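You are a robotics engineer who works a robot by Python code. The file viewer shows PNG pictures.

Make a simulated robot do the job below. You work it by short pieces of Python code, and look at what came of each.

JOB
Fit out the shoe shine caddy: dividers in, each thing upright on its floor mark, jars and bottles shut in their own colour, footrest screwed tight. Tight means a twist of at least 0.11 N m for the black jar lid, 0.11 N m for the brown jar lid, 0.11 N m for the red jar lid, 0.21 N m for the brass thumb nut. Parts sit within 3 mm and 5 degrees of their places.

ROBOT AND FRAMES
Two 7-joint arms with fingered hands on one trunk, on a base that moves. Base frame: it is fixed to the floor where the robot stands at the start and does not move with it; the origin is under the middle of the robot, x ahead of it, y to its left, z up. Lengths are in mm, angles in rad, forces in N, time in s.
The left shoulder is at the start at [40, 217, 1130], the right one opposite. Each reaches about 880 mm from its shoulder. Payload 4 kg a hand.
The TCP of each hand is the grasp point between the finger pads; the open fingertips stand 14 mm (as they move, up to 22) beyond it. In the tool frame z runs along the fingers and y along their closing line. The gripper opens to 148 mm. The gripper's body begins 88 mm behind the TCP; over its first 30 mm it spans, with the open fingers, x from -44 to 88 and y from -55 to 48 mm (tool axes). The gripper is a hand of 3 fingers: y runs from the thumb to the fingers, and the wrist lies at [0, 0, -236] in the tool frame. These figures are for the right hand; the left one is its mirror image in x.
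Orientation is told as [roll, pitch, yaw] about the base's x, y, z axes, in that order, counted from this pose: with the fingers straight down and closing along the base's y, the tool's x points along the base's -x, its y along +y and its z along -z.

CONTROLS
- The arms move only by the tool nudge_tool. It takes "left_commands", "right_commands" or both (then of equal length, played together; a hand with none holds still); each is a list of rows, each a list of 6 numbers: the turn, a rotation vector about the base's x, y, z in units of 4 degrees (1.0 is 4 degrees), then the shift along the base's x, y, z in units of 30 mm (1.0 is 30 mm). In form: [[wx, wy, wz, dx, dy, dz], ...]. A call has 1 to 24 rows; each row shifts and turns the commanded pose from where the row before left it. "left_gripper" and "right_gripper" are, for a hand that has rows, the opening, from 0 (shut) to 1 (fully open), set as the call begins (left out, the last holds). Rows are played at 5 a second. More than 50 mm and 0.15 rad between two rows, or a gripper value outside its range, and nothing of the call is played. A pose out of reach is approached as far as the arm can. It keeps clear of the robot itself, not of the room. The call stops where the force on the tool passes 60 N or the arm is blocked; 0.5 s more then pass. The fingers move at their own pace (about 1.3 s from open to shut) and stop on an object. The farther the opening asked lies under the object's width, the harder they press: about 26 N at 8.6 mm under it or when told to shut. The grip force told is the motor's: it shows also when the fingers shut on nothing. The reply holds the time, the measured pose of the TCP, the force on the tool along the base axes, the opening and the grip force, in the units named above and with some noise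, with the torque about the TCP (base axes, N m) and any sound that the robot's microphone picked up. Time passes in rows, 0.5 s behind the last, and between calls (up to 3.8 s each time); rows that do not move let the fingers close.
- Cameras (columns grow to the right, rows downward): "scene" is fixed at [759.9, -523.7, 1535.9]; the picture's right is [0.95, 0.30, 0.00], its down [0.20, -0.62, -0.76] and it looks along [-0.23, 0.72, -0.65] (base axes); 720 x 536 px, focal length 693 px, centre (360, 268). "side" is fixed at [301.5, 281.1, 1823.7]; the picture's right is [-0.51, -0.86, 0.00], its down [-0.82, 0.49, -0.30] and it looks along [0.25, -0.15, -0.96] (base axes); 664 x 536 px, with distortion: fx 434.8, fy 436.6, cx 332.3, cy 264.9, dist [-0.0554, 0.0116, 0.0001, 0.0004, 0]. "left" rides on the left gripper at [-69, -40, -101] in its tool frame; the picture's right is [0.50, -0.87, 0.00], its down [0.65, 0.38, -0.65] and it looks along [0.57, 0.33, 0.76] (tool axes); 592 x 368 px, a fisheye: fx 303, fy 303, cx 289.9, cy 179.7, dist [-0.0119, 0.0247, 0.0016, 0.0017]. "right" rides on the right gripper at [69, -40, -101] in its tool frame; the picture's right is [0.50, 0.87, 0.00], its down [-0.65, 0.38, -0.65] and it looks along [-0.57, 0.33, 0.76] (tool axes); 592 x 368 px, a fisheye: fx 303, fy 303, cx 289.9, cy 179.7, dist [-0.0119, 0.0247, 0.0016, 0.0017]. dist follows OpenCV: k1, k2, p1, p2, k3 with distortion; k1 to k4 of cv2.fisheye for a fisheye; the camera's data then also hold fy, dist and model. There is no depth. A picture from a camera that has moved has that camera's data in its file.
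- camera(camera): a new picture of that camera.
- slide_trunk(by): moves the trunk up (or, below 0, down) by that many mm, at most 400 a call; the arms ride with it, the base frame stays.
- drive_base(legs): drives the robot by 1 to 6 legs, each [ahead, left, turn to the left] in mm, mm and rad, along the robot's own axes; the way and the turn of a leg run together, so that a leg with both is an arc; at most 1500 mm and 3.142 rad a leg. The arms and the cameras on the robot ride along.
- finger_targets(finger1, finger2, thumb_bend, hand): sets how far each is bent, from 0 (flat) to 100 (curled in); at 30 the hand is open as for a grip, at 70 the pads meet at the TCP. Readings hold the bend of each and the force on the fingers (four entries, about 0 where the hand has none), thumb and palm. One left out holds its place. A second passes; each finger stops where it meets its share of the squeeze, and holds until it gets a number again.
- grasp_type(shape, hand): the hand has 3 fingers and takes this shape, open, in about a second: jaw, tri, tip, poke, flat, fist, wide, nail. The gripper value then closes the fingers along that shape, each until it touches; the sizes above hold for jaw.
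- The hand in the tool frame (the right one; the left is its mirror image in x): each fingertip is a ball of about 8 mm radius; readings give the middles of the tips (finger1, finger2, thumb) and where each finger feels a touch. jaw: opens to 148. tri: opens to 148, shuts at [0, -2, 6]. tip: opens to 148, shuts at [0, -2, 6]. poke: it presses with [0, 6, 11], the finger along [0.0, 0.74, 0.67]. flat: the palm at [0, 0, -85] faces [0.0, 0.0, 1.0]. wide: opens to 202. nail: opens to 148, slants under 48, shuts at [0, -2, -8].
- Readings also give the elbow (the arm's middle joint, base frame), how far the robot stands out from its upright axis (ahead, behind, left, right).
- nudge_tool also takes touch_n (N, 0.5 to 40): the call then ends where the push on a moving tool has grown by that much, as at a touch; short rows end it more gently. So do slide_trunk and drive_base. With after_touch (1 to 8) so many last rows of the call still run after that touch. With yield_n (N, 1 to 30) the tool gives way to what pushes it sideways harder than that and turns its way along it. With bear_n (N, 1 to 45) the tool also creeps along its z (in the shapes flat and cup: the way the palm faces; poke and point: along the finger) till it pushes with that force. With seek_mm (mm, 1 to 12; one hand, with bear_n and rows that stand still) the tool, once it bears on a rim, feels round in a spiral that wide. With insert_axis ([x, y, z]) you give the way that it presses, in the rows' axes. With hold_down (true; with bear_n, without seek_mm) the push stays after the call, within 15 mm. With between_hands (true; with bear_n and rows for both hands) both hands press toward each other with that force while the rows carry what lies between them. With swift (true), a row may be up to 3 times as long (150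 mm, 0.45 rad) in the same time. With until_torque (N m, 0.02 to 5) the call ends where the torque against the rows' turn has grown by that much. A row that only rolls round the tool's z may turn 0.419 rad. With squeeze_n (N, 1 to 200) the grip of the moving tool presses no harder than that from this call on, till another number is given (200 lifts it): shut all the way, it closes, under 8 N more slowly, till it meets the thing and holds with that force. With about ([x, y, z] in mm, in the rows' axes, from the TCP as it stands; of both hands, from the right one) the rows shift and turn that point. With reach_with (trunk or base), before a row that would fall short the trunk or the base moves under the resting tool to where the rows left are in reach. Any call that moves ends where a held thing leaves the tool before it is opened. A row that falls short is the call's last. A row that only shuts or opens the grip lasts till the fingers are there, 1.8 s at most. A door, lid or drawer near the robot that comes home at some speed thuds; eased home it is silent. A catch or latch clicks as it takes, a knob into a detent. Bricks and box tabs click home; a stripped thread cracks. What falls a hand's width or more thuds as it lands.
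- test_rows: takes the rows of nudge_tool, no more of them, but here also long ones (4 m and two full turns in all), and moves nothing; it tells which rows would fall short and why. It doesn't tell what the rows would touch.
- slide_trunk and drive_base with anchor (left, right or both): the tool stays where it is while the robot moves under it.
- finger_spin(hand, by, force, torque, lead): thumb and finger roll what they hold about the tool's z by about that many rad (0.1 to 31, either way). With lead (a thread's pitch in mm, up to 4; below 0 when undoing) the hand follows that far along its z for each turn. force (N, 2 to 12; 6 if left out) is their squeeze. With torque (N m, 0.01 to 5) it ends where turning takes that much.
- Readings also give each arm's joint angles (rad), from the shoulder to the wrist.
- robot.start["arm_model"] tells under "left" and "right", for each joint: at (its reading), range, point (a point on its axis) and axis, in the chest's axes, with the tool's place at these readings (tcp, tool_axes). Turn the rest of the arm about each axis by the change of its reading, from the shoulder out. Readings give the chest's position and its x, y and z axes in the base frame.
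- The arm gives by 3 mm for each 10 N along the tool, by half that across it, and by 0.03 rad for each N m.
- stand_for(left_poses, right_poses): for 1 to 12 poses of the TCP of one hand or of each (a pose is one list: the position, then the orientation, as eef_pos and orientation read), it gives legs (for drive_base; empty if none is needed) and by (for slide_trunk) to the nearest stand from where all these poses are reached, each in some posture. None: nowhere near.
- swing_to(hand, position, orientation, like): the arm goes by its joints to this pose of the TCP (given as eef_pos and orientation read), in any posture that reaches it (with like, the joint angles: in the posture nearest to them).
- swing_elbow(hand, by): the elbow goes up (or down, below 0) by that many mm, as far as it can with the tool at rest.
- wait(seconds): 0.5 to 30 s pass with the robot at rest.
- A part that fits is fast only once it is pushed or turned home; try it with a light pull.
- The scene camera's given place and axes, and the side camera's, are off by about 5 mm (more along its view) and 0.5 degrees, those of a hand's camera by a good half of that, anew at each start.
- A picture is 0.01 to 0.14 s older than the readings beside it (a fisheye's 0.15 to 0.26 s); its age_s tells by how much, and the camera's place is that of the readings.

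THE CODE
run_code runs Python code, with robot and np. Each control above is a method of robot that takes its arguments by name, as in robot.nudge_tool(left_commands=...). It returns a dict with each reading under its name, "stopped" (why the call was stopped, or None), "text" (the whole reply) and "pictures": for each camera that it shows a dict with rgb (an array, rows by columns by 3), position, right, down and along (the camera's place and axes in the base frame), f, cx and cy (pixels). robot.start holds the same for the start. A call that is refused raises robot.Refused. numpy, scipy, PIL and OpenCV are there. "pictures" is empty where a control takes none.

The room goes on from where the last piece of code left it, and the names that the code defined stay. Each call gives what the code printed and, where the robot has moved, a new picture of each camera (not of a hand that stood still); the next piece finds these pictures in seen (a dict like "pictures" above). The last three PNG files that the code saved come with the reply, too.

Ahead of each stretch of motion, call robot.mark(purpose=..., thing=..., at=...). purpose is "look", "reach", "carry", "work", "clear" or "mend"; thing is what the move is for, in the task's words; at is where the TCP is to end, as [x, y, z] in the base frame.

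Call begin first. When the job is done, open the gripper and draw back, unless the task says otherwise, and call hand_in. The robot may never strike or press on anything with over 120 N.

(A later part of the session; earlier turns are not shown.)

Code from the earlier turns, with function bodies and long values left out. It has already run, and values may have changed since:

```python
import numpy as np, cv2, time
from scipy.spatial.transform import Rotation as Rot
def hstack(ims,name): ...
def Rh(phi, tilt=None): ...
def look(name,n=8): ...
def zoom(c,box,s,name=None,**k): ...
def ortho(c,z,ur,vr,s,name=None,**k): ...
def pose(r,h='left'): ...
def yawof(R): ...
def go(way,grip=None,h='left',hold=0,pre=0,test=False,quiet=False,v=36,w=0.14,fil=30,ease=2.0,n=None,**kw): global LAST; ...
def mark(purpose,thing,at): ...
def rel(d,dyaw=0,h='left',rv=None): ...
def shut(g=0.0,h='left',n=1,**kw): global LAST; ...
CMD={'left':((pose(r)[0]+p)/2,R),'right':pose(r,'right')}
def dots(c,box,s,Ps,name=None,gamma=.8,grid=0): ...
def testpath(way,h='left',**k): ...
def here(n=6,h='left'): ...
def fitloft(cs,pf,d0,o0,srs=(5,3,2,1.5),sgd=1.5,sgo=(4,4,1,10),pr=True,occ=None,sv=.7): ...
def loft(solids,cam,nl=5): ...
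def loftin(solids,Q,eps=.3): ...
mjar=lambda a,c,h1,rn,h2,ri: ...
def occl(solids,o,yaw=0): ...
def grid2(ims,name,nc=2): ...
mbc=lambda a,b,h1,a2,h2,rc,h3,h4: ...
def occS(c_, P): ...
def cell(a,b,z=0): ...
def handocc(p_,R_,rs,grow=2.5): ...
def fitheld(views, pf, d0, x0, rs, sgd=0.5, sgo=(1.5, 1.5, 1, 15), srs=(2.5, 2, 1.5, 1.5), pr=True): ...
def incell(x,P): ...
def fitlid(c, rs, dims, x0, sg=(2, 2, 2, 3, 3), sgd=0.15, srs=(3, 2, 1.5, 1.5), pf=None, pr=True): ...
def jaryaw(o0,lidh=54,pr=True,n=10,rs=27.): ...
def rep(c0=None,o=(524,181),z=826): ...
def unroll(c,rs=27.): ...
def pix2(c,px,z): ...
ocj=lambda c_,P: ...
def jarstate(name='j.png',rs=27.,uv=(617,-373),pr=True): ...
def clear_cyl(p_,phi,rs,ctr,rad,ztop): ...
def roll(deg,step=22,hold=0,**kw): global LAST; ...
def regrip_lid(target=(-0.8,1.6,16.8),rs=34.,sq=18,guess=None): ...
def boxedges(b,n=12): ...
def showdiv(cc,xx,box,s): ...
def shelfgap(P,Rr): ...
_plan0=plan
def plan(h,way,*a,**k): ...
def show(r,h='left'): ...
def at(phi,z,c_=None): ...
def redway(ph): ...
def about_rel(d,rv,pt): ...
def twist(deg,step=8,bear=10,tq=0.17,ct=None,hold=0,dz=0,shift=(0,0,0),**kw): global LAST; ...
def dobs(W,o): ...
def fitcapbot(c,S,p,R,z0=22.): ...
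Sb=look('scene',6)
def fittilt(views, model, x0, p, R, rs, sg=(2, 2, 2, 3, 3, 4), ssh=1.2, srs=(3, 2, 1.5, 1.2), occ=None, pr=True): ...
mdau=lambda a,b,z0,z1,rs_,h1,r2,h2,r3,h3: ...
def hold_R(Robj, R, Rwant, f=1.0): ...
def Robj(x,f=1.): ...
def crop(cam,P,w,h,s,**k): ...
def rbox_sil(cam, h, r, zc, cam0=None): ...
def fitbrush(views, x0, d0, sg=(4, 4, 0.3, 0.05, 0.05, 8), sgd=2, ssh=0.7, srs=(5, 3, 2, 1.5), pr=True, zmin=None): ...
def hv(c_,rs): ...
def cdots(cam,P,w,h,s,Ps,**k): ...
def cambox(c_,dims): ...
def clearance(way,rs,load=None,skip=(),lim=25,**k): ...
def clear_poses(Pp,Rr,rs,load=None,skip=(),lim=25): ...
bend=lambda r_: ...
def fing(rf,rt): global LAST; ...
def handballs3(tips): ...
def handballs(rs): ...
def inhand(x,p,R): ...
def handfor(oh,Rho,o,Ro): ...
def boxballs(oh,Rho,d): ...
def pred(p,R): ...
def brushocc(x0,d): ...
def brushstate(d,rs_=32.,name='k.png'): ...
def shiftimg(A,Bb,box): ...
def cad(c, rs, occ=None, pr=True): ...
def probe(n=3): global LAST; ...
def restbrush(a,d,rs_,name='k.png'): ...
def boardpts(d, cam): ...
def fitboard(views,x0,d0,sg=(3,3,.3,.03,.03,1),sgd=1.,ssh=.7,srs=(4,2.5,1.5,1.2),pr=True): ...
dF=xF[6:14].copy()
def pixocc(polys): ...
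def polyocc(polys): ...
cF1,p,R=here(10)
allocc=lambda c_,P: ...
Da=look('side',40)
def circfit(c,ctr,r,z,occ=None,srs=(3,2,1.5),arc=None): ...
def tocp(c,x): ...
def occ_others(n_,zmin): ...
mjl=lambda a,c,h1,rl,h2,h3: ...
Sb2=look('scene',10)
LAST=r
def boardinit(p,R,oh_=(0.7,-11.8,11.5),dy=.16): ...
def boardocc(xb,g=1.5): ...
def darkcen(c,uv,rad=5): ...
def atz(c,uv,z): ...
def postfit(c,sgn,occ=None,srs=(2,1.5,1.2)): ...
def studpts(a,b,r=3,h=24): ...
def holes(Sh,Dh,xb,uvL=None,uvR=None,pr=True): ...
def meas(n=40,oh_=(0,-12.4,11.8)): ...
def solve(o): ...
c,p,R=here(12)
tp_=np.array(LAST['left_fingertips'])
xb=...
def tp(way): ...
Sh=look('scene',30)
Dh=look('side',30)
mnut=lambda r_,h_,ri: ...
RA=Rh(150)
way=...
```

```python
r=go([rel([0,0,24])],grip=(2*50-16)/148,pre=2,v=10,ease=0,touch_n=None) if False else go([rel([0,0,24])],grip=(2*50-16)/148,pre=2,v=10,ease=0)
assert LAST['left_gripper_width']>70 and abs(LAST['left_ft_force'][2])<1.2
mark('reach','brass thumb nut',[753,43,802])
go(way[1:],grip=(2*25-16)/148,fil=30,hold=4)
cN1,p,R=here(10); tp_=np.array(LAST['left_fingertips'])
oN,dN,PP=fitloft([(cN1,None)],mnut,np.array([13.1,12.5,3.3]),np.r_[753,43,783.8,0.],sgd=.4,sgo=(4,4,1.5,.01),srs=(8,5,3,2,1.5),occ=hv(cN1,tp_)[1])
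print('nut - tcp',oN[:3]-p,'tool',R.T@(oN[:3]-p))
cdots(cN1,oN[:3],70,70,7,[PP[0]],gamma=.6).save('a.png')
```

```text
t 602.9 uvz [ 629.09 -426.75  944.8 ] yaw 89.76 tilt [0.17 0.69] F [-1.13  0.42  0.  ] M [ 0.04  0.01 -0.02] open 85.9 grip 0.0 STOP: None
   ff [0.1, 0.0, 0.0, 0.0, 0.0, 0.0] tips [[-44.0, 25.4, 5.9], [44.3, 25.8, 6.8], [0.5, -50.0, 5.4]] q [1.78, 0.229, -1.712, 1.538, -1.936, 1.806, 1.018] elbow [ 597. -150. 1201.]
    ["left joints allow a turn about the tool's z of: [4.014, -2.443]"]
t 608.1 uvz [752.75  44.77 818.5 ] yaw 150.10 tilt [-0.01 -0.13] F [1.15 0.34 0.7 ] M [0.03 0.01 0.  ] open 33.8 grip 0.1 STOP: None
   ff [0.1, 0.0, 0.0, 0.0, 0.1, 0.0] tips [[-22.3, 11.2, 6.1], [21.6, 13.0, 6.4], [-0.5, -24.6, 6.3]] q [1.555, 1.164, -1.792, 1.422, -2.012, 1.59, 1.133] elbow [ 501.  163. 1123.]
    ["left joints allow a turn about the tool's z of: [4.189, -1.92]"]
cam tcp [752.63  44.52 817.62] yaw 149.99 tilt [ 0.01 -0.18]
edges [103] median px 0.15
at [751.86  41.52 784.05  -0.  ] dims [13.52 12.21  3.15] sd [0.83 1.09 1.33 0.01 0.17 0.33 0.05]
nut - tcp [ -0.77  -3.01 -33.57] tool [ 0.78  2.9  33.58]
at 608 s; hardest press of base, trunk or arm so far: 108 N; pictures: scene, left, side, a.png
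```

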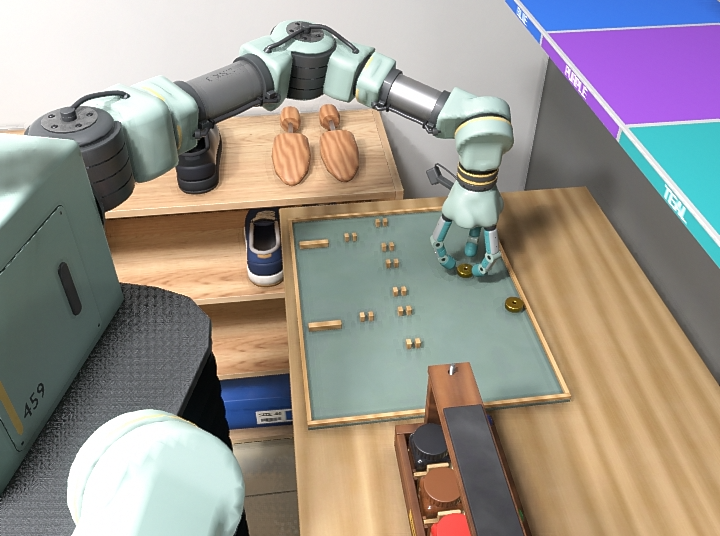

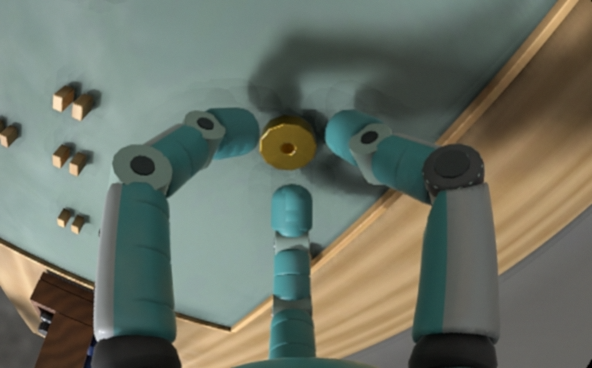

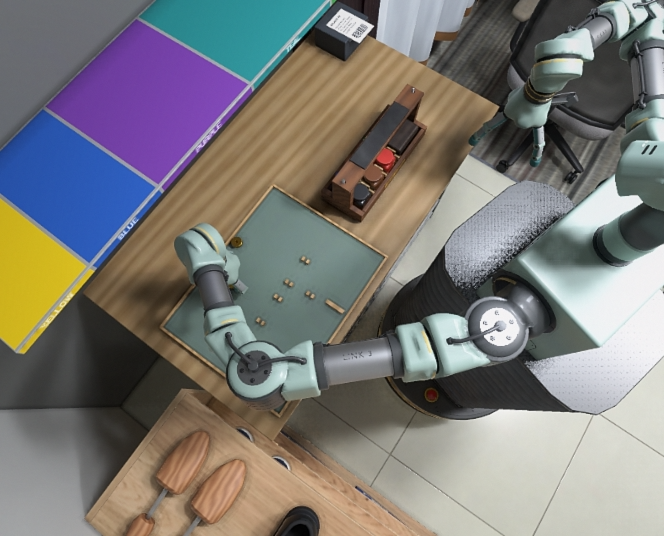

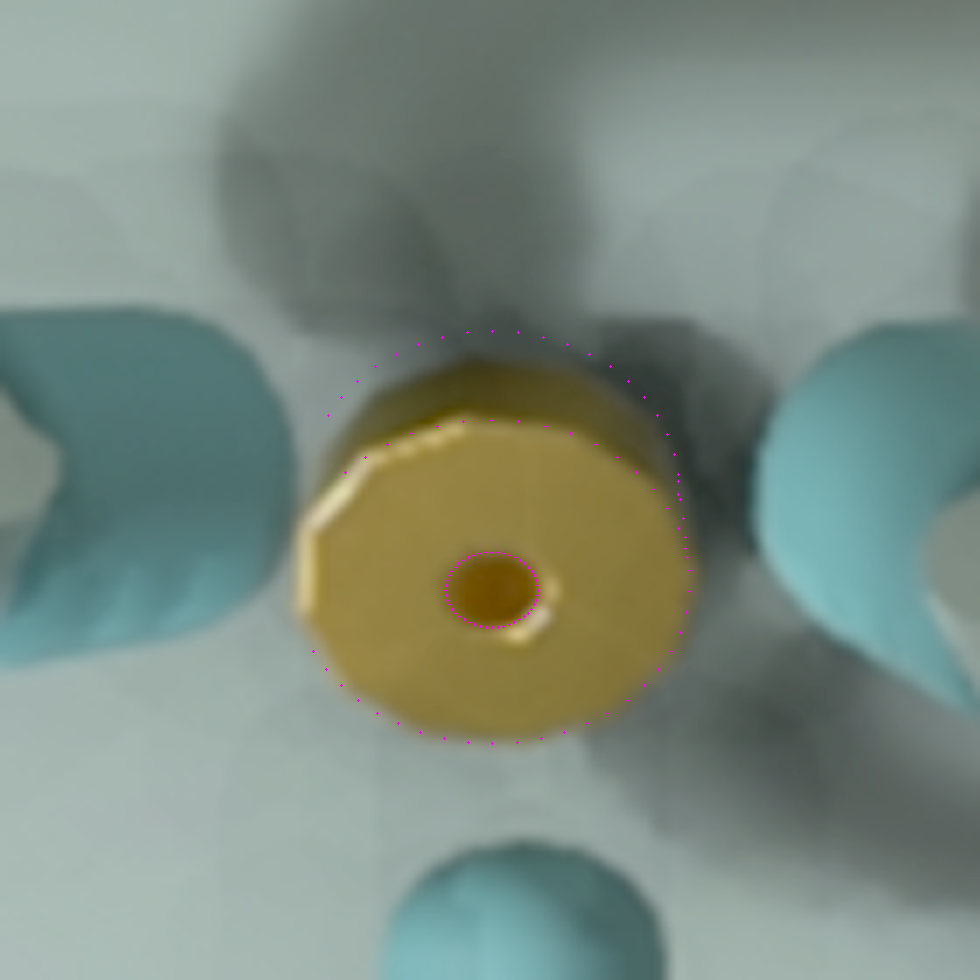

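```python
Sn=look('scene',40)
mn2=lambda r_,z0,z1,ri:[{'r':[(r_,z0),(r_,z1),(ri,z1)]}]
for z0,z1 in ((0,8),(3,11),(0,10)):
    o4,d4,PP=fitloft([(cN1,None),(Sb2,None)],mn2,np.array([13.5,z0,z1,3.2]),np.r_[752,42,783.8,0.],sgd=2,sgo=(4,4,.01,.01),srs=(4,2.5,1.5,1.2),sv=.4,pr=False,occ=lambda c_,P: hv(cN1,tp_)[1](c_,P) if c_ is cN1 else np.zeros(len(P),bool)); print(o4,d4)
Sx=Sh
o4,d4,PP=fitloft([(cF1,None),(Sn,None),(Da,None)],mn2,np.array([13.5,1,10,3.2]),np.r_[809,-48,783.8,0.],sgd=2,sgo=(4,4,.01,.01),srs=(3,2,1.5,1.2),sv=.4,pr=False); print('B',o4,d4)
hstack([cdots(cF1,o4[:3]+[0,0,5],35,35,9,[PP[0]],gamma=.6),cdots(Sn,o4[:3]+[0,0,5],16,16,20,[PP[1]],gamma=.6)],'a.png')
hstack([cdots(Sn,[752,42,790],22,22,14,[],gamma=.6),cdots(cN1,[752,42,790],50,50,6,[],gamma=.4)],'b.png')
```

```text
[754.2   38.56 783.8   -0.  ] [14.03 -0.5   8.08  3.26]
[752.56  41.12 783.8   -0.  ] [13.63  3.85 12.01  3.16]
[752.54  41.17 783.8   -0.  ] [13.63  3.66 11.89  3.16]
B [807.45 -47.93 783.8    0.  ] [13.83  4.8  12.79  2.75]
at 608 s; hardest press of base, trunk or arm so far: 108 N; pictures: a.png, b.png
```

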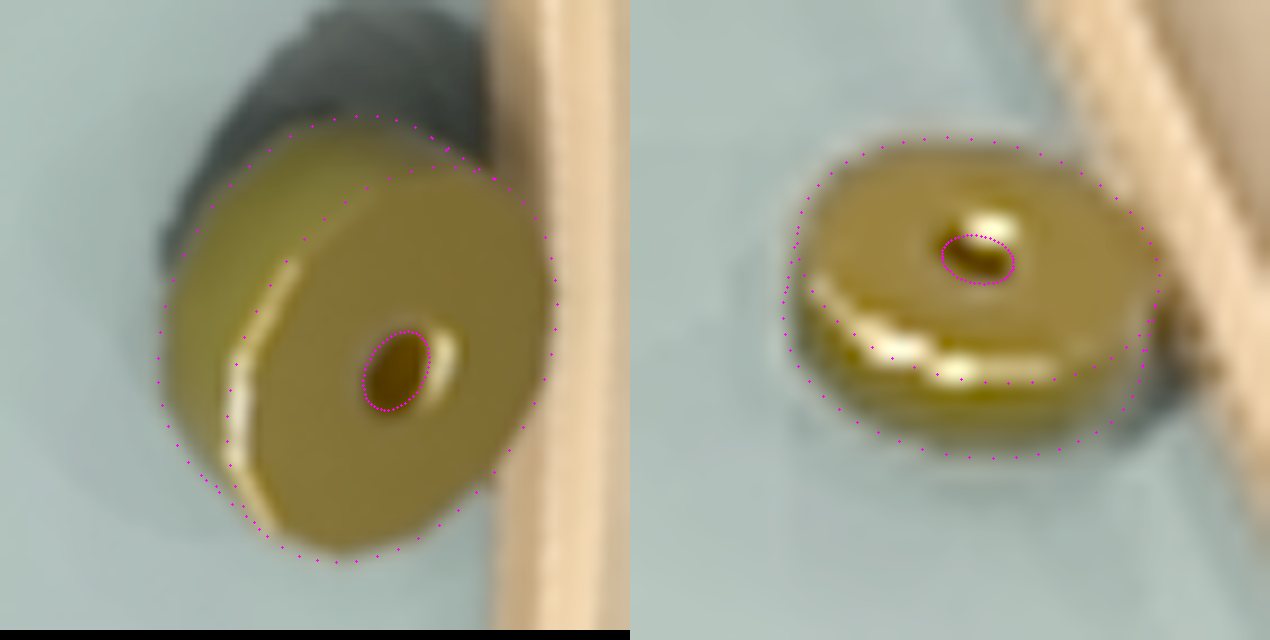

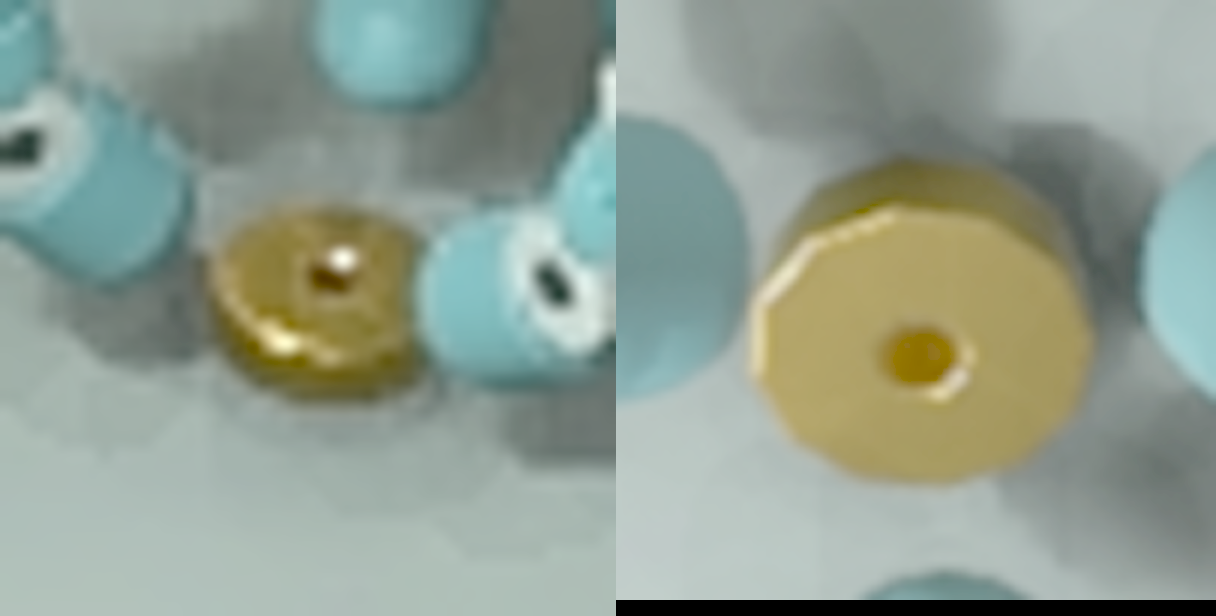

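```python
dNut=np.array([13.6,4.2,12.3,3.15])
o4,d4,PP=fitloft([(cN1,None)],mn2,dNut,np.r_[752.4,41.3,783.8,0.],sgd=.05,sgo=(4,4,.01,.01),srs=(3,2,1.5,1.2),sv=.01,pr=False,occ=hv(cN1,tp_)[1]); print(o4)
dl=o4[:3]-R@np.array([-1.0,0.4,0])-p; dl[2]=0; print(dl)
go([rel(dl+[0,0,-7]),rel(dl+[0,0,-14.2])],v=4,ease=0,fil=3,hold=2,touch_n=3)
c,p,R=here(10); tp_=np.array(LAST['left_fingertips'])
def nutfit(c,p,R,tp_,oh_,pr=True,srs=(5,3,2,1.5,1.2),sg=(2,2,2,3,3,.01)):
    rv=Rot.from_matrix(R@Rh(yawof(R)).T).as_rotvec(degrees=True)
    xn,PP=fittilt([c],mn2(*dNut),np.r_[p+R@np.array(oh_,float),rv[0],rv[1],0.],p,R,tp_,sg=sg,srs=srs,pr=pr); return xn,PP[0]
xn,PN=nutfit(c,p,R,tp_,(-1,.4,19.6),sg=(2,2,1,.1,.1,.01))
cdots(c,xn[:3],70,70,7,[PN],gamma=.6).save('a.png')
```

```text
[751.9   41.34 783.8   -0.  ]
[ 0.34 -3.34  0.  ]
t 609.4 uvz [753.89  40.6  804.1 ] yaw 149.98 tilt [-0.01 -0.13] F [ 0.5  -0.12 -0.3 ] M [0.01 0.02 0.02] open 33.8 grip 0.0 STOP: None
   ff [0.0, 0.0, 0.0, 0.0, 0.1, 0.1] tips [[-22.3, 11.2, 6.1], [21.6, 13.0, 6.4], [-0.5, -24.6, 6.3]] q [1.517, 1.148, -1.785, 1.407, -2.005, 1.55, 1.15] elbow [ 505.  158. 1116.]
    ["left joints allow a turn about the tool's z of: [4.189, -1.92]"]
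cam tcp [756.04  39.04 803.37] yaw 150.05 tilt [ 0.05 -0.19]
edges [98] median px 0.20
at [754.24  41.44 784.5 ] tilt [-0.18 -0.07] yaw -0.0 shift [] tool [-2.8  -1.23 18.86] sd [0.14 0.23 0.36 0.1  0.1  0.01]
at 609 s; hardest press of base, trunk or arm so far: 108 N; pictures: scene, left, side, a.png
```

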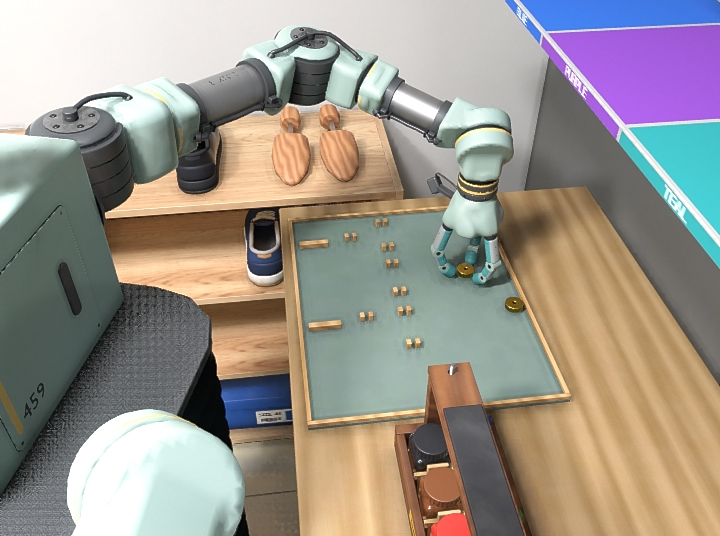

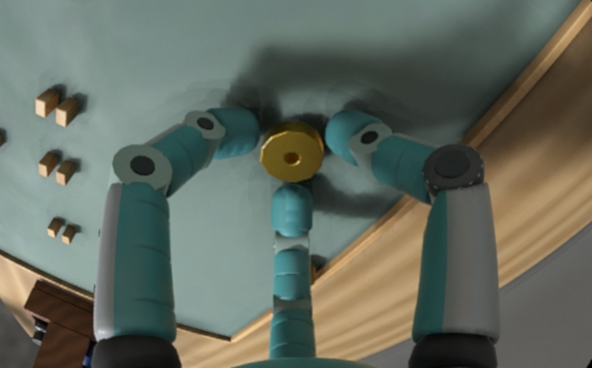

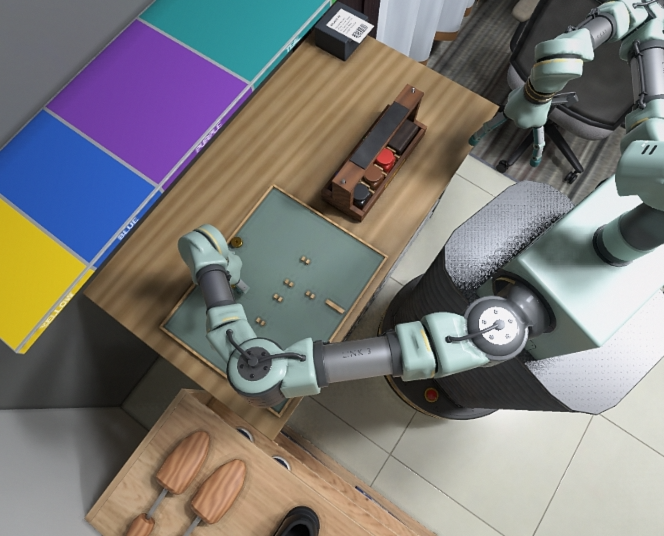

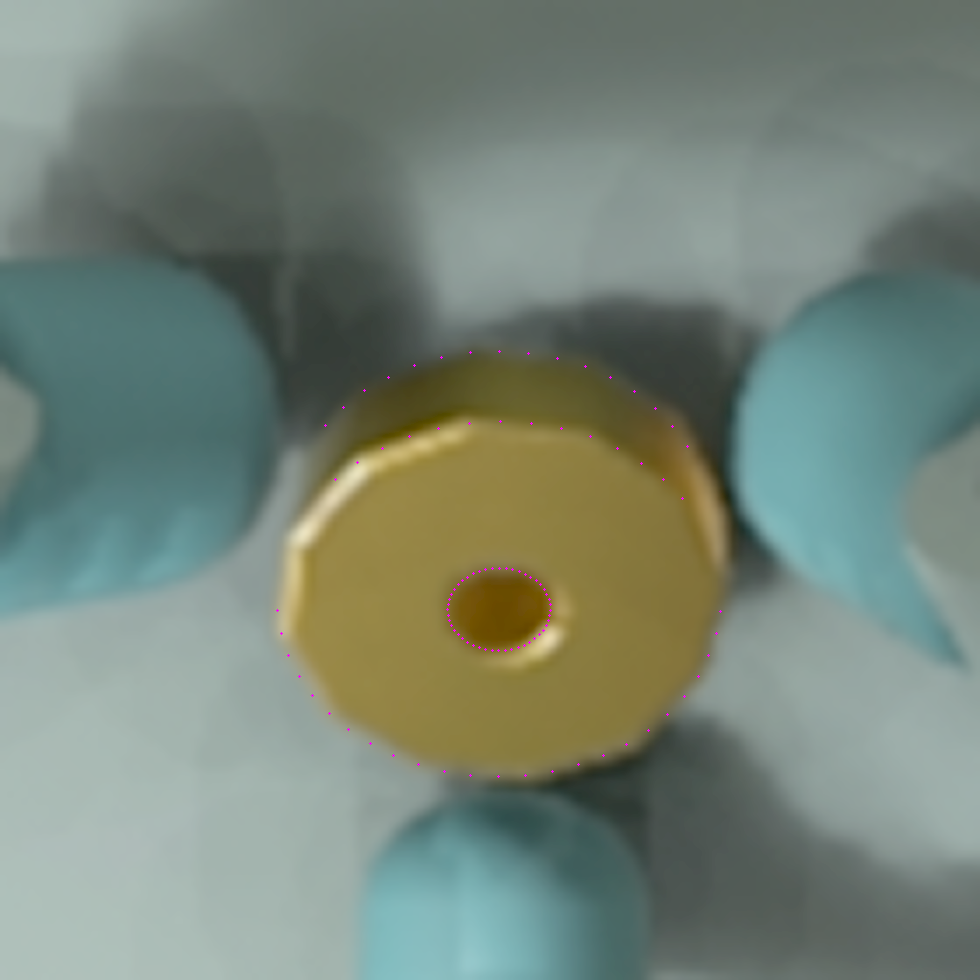

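```python
dl=R@np.array([-1.3,-1.3,0]); dl[2]=0
go([rel(dl)],grip=0.0,v=2,ease=0,hold=4,squeeze_n=200)
mark('carry','brass thumb nut',[641,-582,940])
go([rel([0,0,14])],v=5,ease=0,hold=1)
c,p,R=here(10); tp_=np.array(LAST['left_fingertips'])
xn,PN=nutfit(c,p,R,tp_,(-1.3,.5,19.3))
cdots(c,xn[:3],70,70,7,[PN],gamma=.6).save('a.png')
```

```text
t 610.7 uvz [753.63  43.59 804.5 ] yaw 150.10 tilt [-0.01 -0.13] F [ 0.19 -0.53  0.9 ] M [-0.01  0.04  0.01] open 23.5 grip 26.4 STOP: None
   ff [22.4, 24.3, 0.1, 0.1, 22.7, 0.0] tips [[-14.5, 7.3, 4.6], [16.7, 10.2, 4.1], [-0.6, -17.0, 4.4]] q [1.518, 1.152, -1.785, 1.408, -2.005, 1.55, 1.148] elbow [ 507.  161. 1114.]
    ["left joints allow a turn about the tool's z of: [4.189, -1.92]", 'left_touch: [[-10.6, 7.0, 5.3], [12.2, 6.8, 5.1], [1.1, -12.5, 4.1]]']
t 611.7 uvz [754.49  43.3  817.5 ] yaw 150.10 tilt [-0.01 -0.13] F [ 0.13  0.27 -1.  ] M [ 0.   -0.02  0.  ] open 23.5 grip 26.4 STOP: None
   ff [22.2, 25.7, 0.0, 0.0, 23.2, 0.1] tips [[-14.5, 7.3, 4.6], [17.7, 8.4, 5.2], [-0.6, -17.0, 4.4]] q [1.55, 1.161, -1.785, 1.419, -2.014, 1.588, 1.134] elbow [ 503.  163. 1120.]
    ["left joints allow a turn about the tool's z of: [4.189, -1.92]", 'left_touch: [[-9.9, 7.5, 5.3], [12.6, 7.0, 4.7], [0.6, -12.5, 4.2]]']
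cam tcp [754.03  41.91 817.34] yaw 149.90 tilt [ 0.04 -0.18]
edges [71] median px 0.18
at [754.47  41.67 799.25] tilt [ 2.25 -0.52] yaw 0.0 shift [] tool [ 0.46 -0.06 18.09] sd [0.37 0.56 0.64 0.8  0.93 0.01]
at 612 s; hardest press of base, trunk or arm so far: 108 N; pictures: scene, left, side, a.png
```

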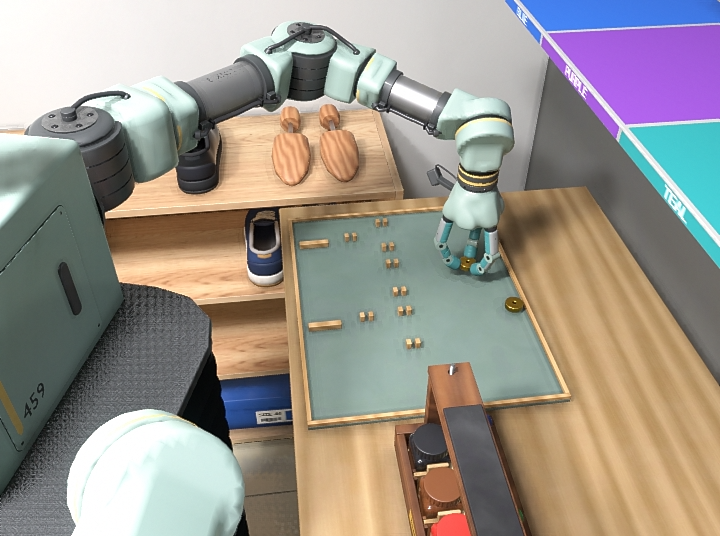

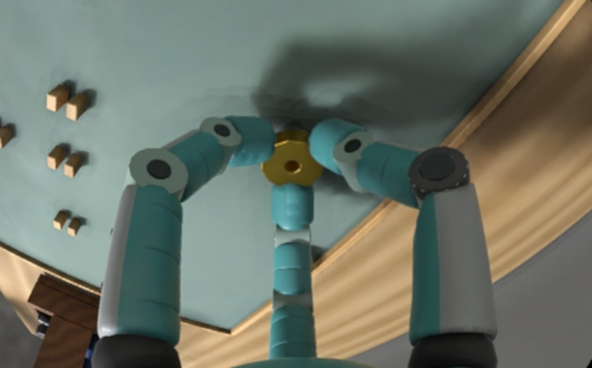

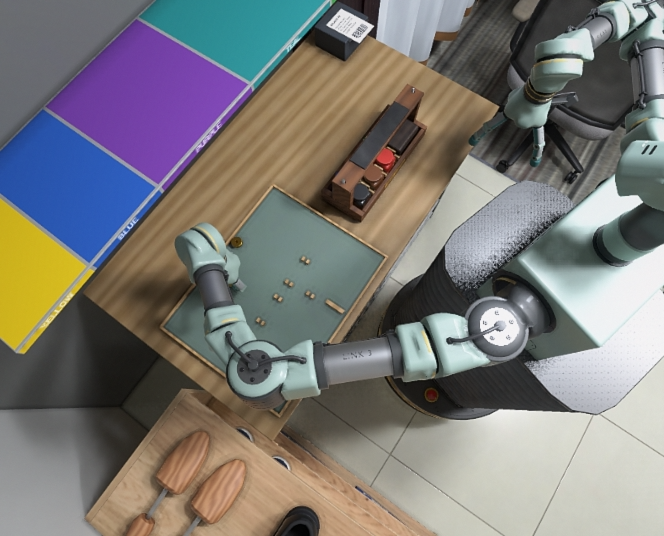

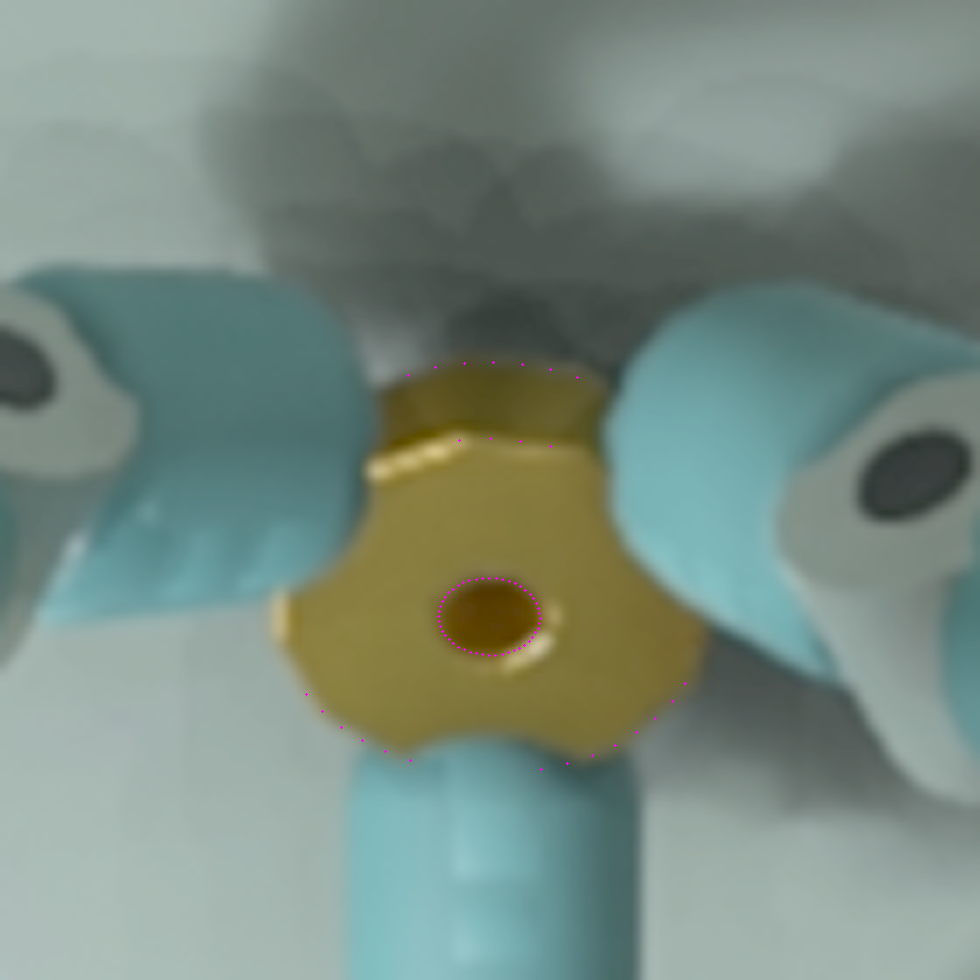

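```python
ohN=R.T@(xn[:3]-p); RhoN=R.T@Robj(xn); print(ohN,Rot.from_matrix(Robj(xn)@(R@Rh(yawof(R)).T).T).as_rotvec(degrees=True))
RS=Rh(215)
way=[(np.array([740,5,868.]),Rh(155)),(np.array([692,-200,970.]),Rh(178)),(np.array([678,-340,976.]),Rh(195)),(np.array([640.3,-582,975.]),RS)]
clearance(way,[19,19,19],lim=40,fil=40); testpath(way)
go(way,fil=40,hold=6)
cS1,p,R=here(16); tp_=np.array(LAST['left_fingertips'])
xn,PN=nutfit(cS1,p,R,tp_,ohN)
nutocc=lambda xn: occl([{'r':[(14.6,3),(14.6,13)]},{'r':[(8,0),(8,4)]}],xn[:3])
xbS=np.r_[641.3,-429.6,911.6,0,0,-.3]
ho_=hv(cS1,tp_)[1]; no_=nutocc(xn)
xb,PF1=fitboard([(cS1,lambda c_,P:ho_(c_,P)|no_(c_,P))],xbS,dF,sg=(3,3,2,.1,.1,.2),sgd=.05,ssh=.02,srs=(8,5,3,2,1.5,1.2))
dots(cS1,(130,0,450,300),4,[PN,PF1[0]],gamma=.6).save('a.png')
```

```text
[ 0.46 -0.06 18.09] [ 2.43 -0.48  0.  ]
shelf 90 {'studL': (30.5, [685.0, -269.0, 973.0]), 'studR': (24.2, [643.0, -564.0, 975.0])}
6 every row is in reach
t 619.0 uvz [ 641.71 -579.05  974.  ] yaw -145.21 tilt [ 0.08 -0.01] F [ 0.13 -1.38 -0.2 ] M [ 0.   -0.01 -0.01] open 23.0 grip 25.9 STOP: None
   ff [21.5, 27.2, 0.1, 0.0, 20.4, 0.0] tips [[-14.1, 9.0, 4.7], [15.8, 10.5, 4.8], [0.2, -17.5, 3.3]] q [1.724, -0.279, -1.567, 0.693, -2.129, 2.033, 2.777] elbow [ 531. -321. 1186.]
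    ["left joints allow a turn about the tool's z of: [5.76, -0.349]", 'left_touch: [[-10.5, 7.1, 5.0], [12.5, 7.8, 5.5], [0.5, -12.2, 5.6]]']
cam tcp [ 641.58 -579.51  974.88] yaw -145.18 tilt [-0.01  0.03]
edges [62] median px 0.11
at [ 643.06 -579.42  954.76] tilt [-1.5   5.47] yaw -0.0 shift [] tool [ 1.26  0.79 20.12] sd [0.91 0.27 0.97 1.21 0.89 0.01]
edges [131] median px 0.20
at [ 635.25 -435.67  920.16] tilt [ 0.09 -0.02] yaw -0.42 dims [ 24.96 165.37   9.29 152.32   3.56  21.07  99.14   5.27] sd [0.2  0.17 0.38 0.09 0.1  0.06 0.05 0.05 0.05 0.05 0.05 0.04 0.05 0.05] shifts [-0. -0.  0.]
at 619 s; hardest press of base, trunk or arm so far: 108 N; pictures: scene, left, side, a.png
```

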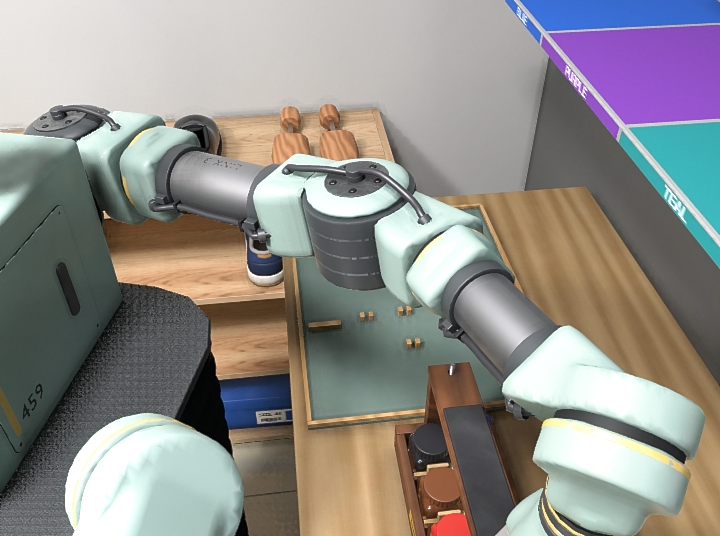

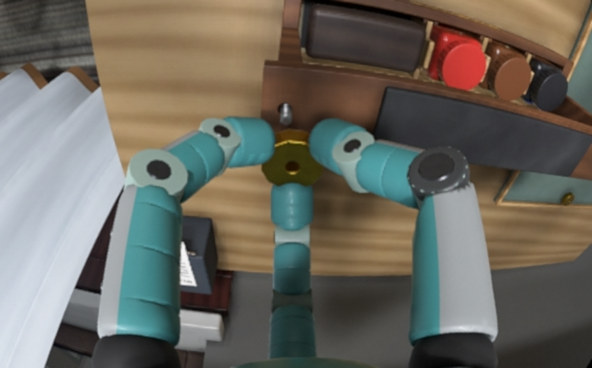

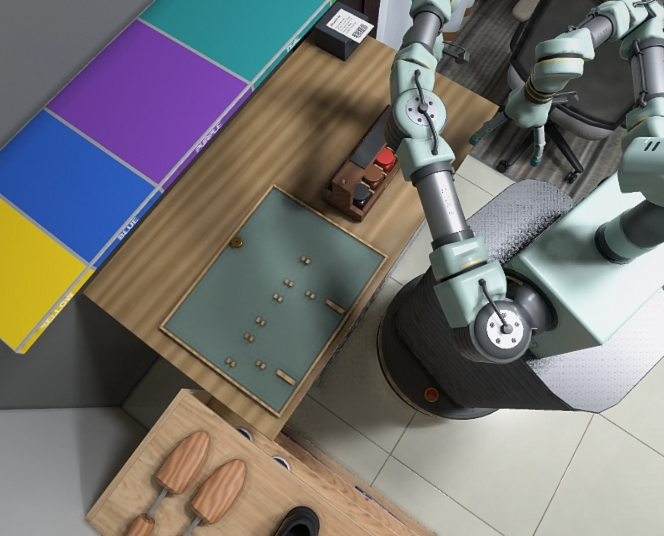

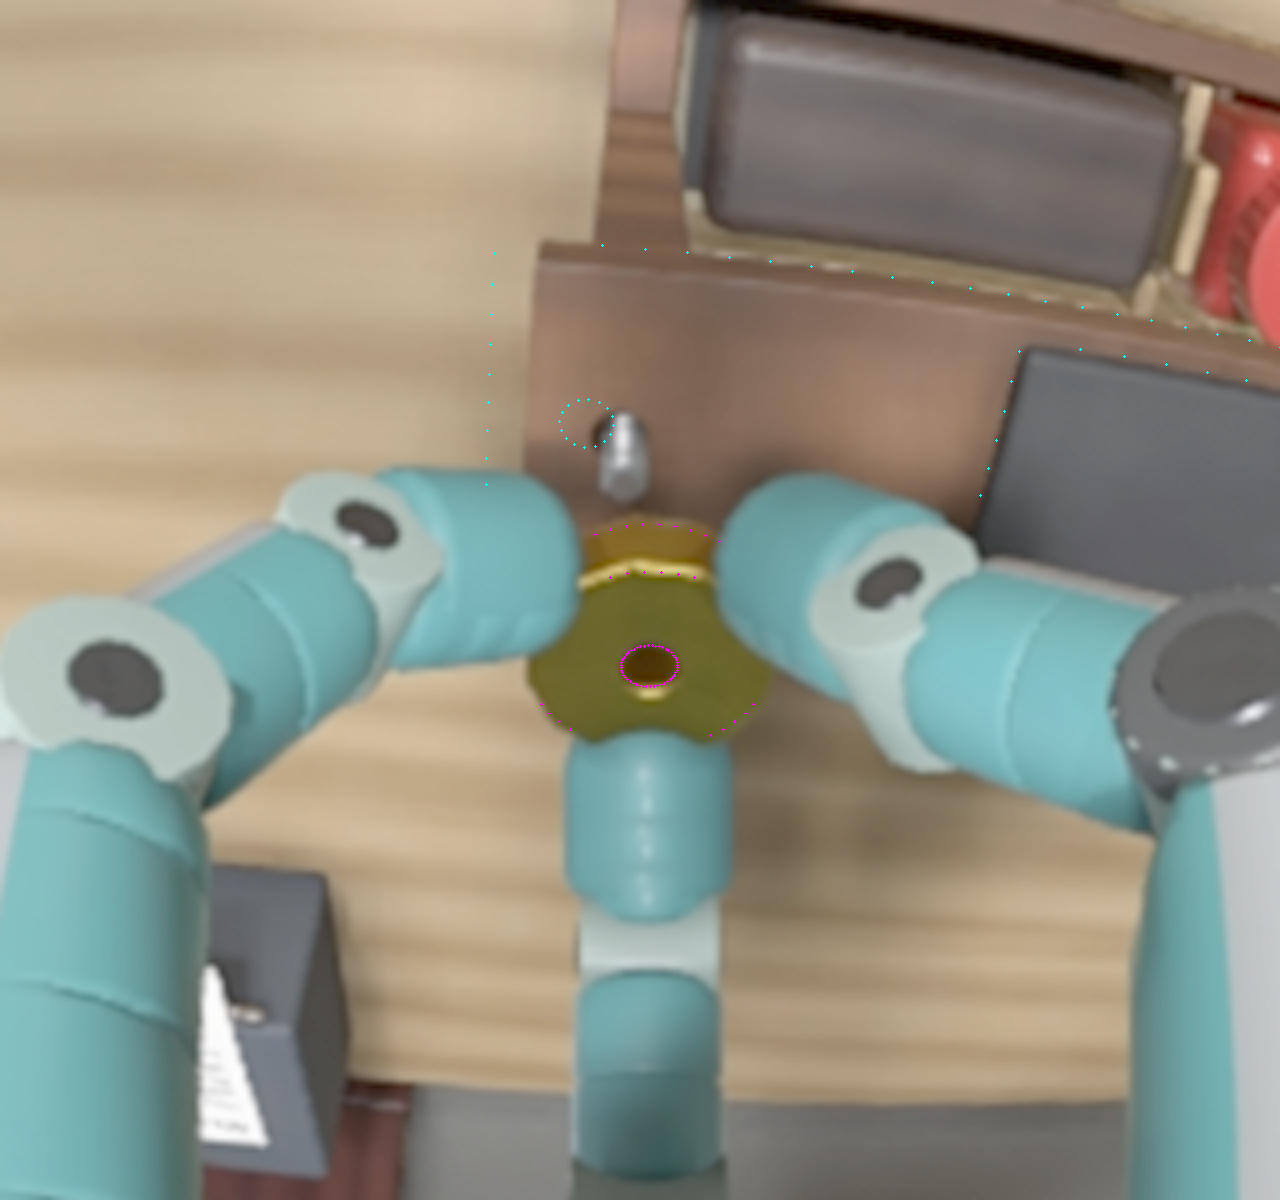

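```python
cNl=c
hstack([zoom(cNl,(250,115,335,200),9,gamma=.55,grid=10),zoom(cS1,(250,115,335,200),9,gamma=.55,grid=10)],'b.png')
xb,PF1=fitboard([(cS1,lambda c_,P:ho_(c_,P)|no_(c_,P))],xbS,dF,sg=(2,2,1.5,.1,.1,.2),sgd=.05,ssh=.02,srs=(3,2,1.5,1.2))
hR=xb[:3]+Robj(xb)@[0,-152.35,9.3]; print(hR)
th=np.linspace(0,2*np.pi,24,endpoint=False); U_=np.c_[np.cos(th),np.sin(th),0*th]
dots(cS1,(250,50,400,140),10,[PF1[0],np.vstack([hR+3*U_+[0,0,14.5]])],gamma=.6).save('a.png')
```

```text
edges [137] median px 0.21
at [ 639.98 -431.36  913.28] tilt [ 0.12 -0.09] yaw -0.41 dims [ 24.86 165.35   9.29 152.35   3.55  21.2   99.13   5.21] sd [0.11 0.1  0.2  0.07 0.1  0.05 0.05 0.05 0.05 0.05 0.05 0.05 0.05 0.05] shifts [-0. -0.  0.]
[ 638.88 -583.73  922.26]
at 619 s; hardest press of base, trunk or arm so far: 108 N; pictures: b.png, a.png
```

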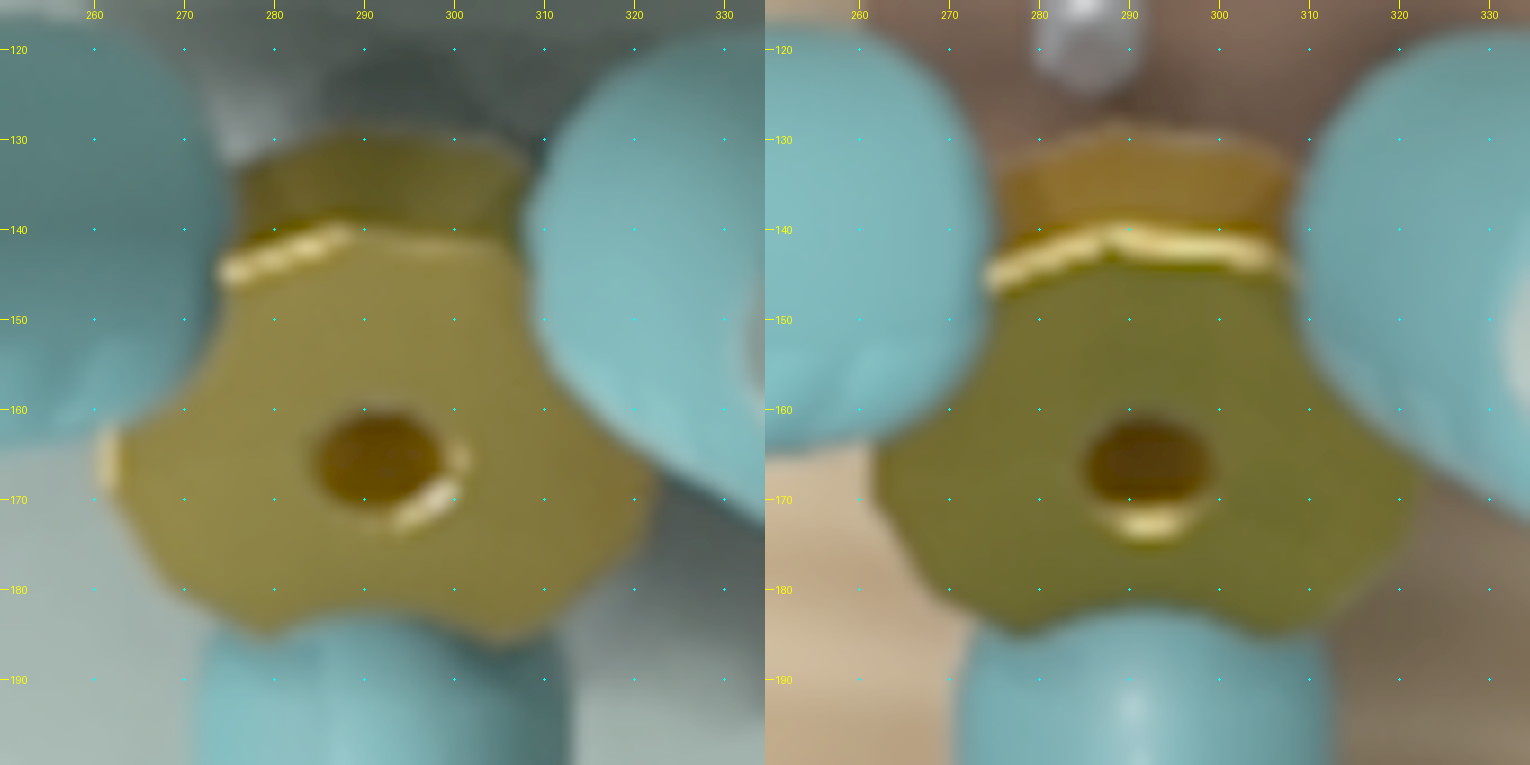

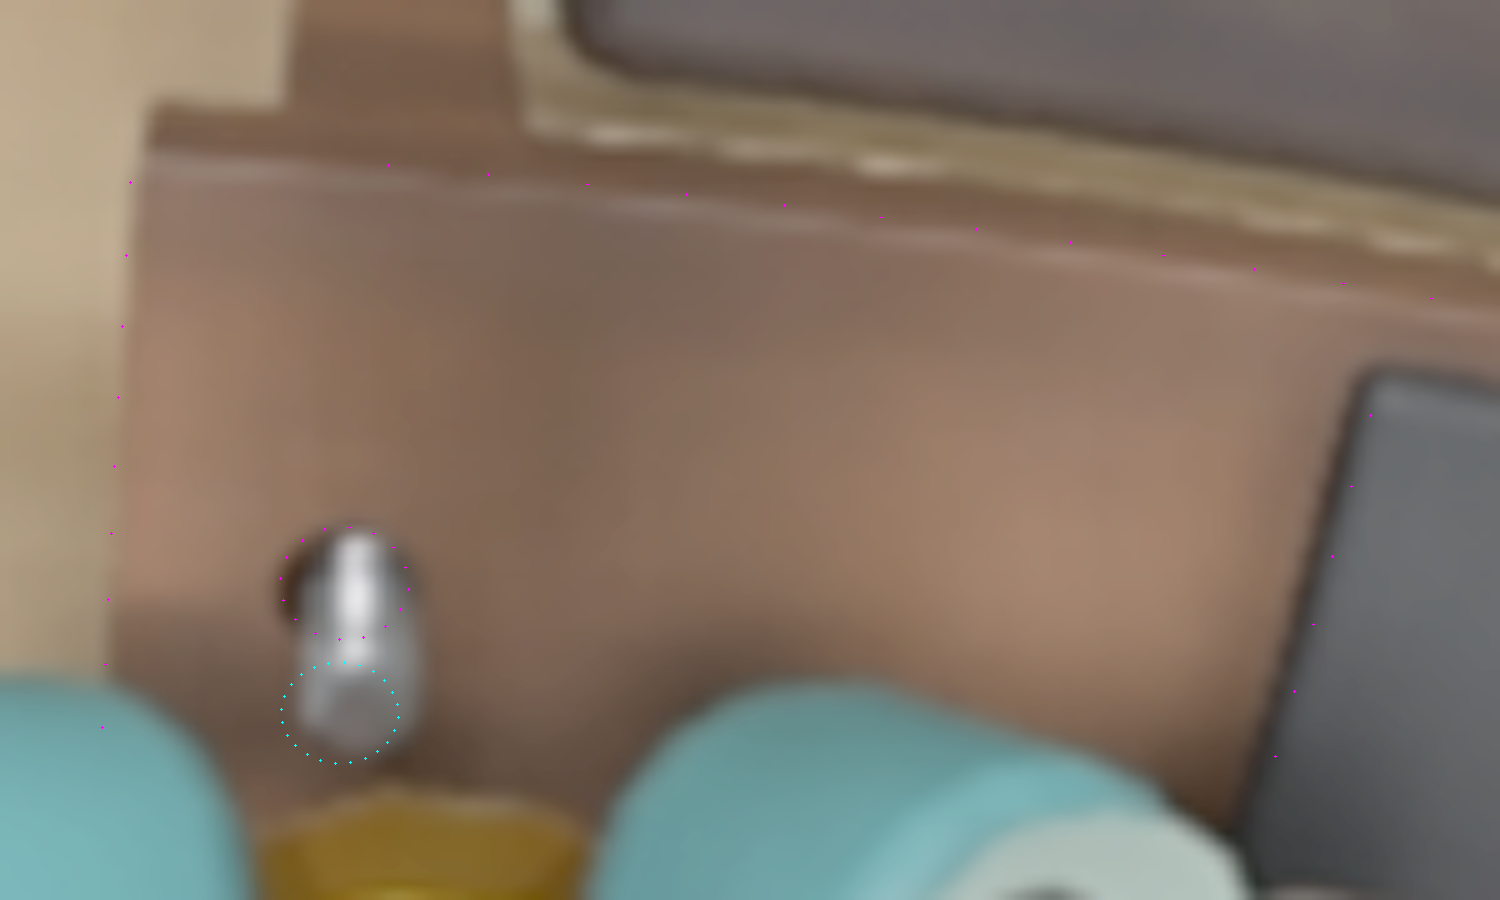

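```python
ohN=np.array([0.5,0.0,18.2])
SOFF=np.array([-0.3,0.8,0])
def aim(p,R,tgt,rv=(0,0,0),oh_=None):
    oh_=ohN if oh_ is None else oh_
    Q=Rot.from_rotvec(rv,degrees=True).as_matrix(); d=np.array(tgt)-Q@R@oh_-p; print('move',d); return rel(d,rv=list(rv))
go([aim(p,R,hR+SOFF+[0,0,14.3+3],(-.3,-2,0))],v=6,ease=1,hold=6)
def studmeas(sgn,xb0,name='a.png'):
    c,p,R=here(16); tp_=np.array(LAST['left_fingertips']); nb=p+R@ohN
    ho_=hv(c,tp_)[1]; no_=nutocc(nb)
    xb,PF1=fitboard([(c,lambda c_,P:ho_(c_,P)|no_(c_,P))],xb0,dF,sg=(2,2,1.5,.1,.1,.2),sgd=.05,ssh=.02,srs=(3,2,1.5,1.2))
    h=xb[:3]+Robj(xb)@[0,sgn*152.35,9.3]; xn,PN=nutfit(c,p,R,tp_,ohN,sg=(2,2,.3,1,1,.01),srs=(3,2,1.5))
    print('hole',h,'nut bottom',nb,'nut - stud',nb-h-SOFF-[0,0,14.3])
    cdots(c,nb,130,90,5,[PF1[0],PN,np.vstack([h+SOFF+3*U_])],gamma=.6).save(name); return c,p,R,xb,h,nb
c,p,R,xb2,h2,nb=studmeas(-1,xb[:6])
```

```text
move [ -4.04  -3.62 -17.15]
t 621.6 uvz [ 637.34 -582.97  958.1 ] yaw -145.21 tilt [ 1.84 -0.04] F [-0.25 -0.54 -0.3 ] M [0.02 0.01 0.02] open 22.6 grip 25.4 STOP: None
   ff [21.2, 27.3, 0.0, 0.0, 20.0, 0.1] tips [[-14.1, 9.0, 4.7], [16.6, 9.5, 5.4], [0.6, -17.5, 4.6]] q [1.696, -0.267, -1.567, 0.768, -2.155, 1.99, 2.859] elbow [ 532. -317. 1175.]
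    ["left joints allow a turn about the tool's z of: [5.934, -0.175]", 'left_touch: [[-9.9, 8.5, 4.7], [12.6, 6.4, 5.6], [0.7, -12.2, 4.9]]']
cam tcp [ 637.48 -583.72  957.87] yaw -145.26 tilt [1.88 0.01]
edges [121] median px 0.28
at [ 640.48 -432.17  912.86] tilt [ 0.15 -0.24] yaw -0.31 dims [ 24.9  165.36   9.29 152.34   3.54  21.17  99.13   5.15] sd [0.26 0.19 0.37 0.09 0.1  0.07 0.05 0.05 0.05 0.05 0.05 0.05 0.05 0.05] shifts [ 0. -0. -0.]
edges [76] median px 0.35
at [ 638.66 -583.57  939.69] tilt [-0.12 -0.93] yaw 0.0 shift [] tool [ 0.56  0.21 18.2 ] sd [0.3  0.15 0.28 0.76 0.54 0.01]
hole [ 639.61 -584.54  921.75] nut bottom [ 638.49 -583.43  939.69] nut - stud [-0.82  0.31  3.64]
at 622 s; hardest press of base, trunk or arm so far: 108 N; pictures: scene, left, side, a.png
```

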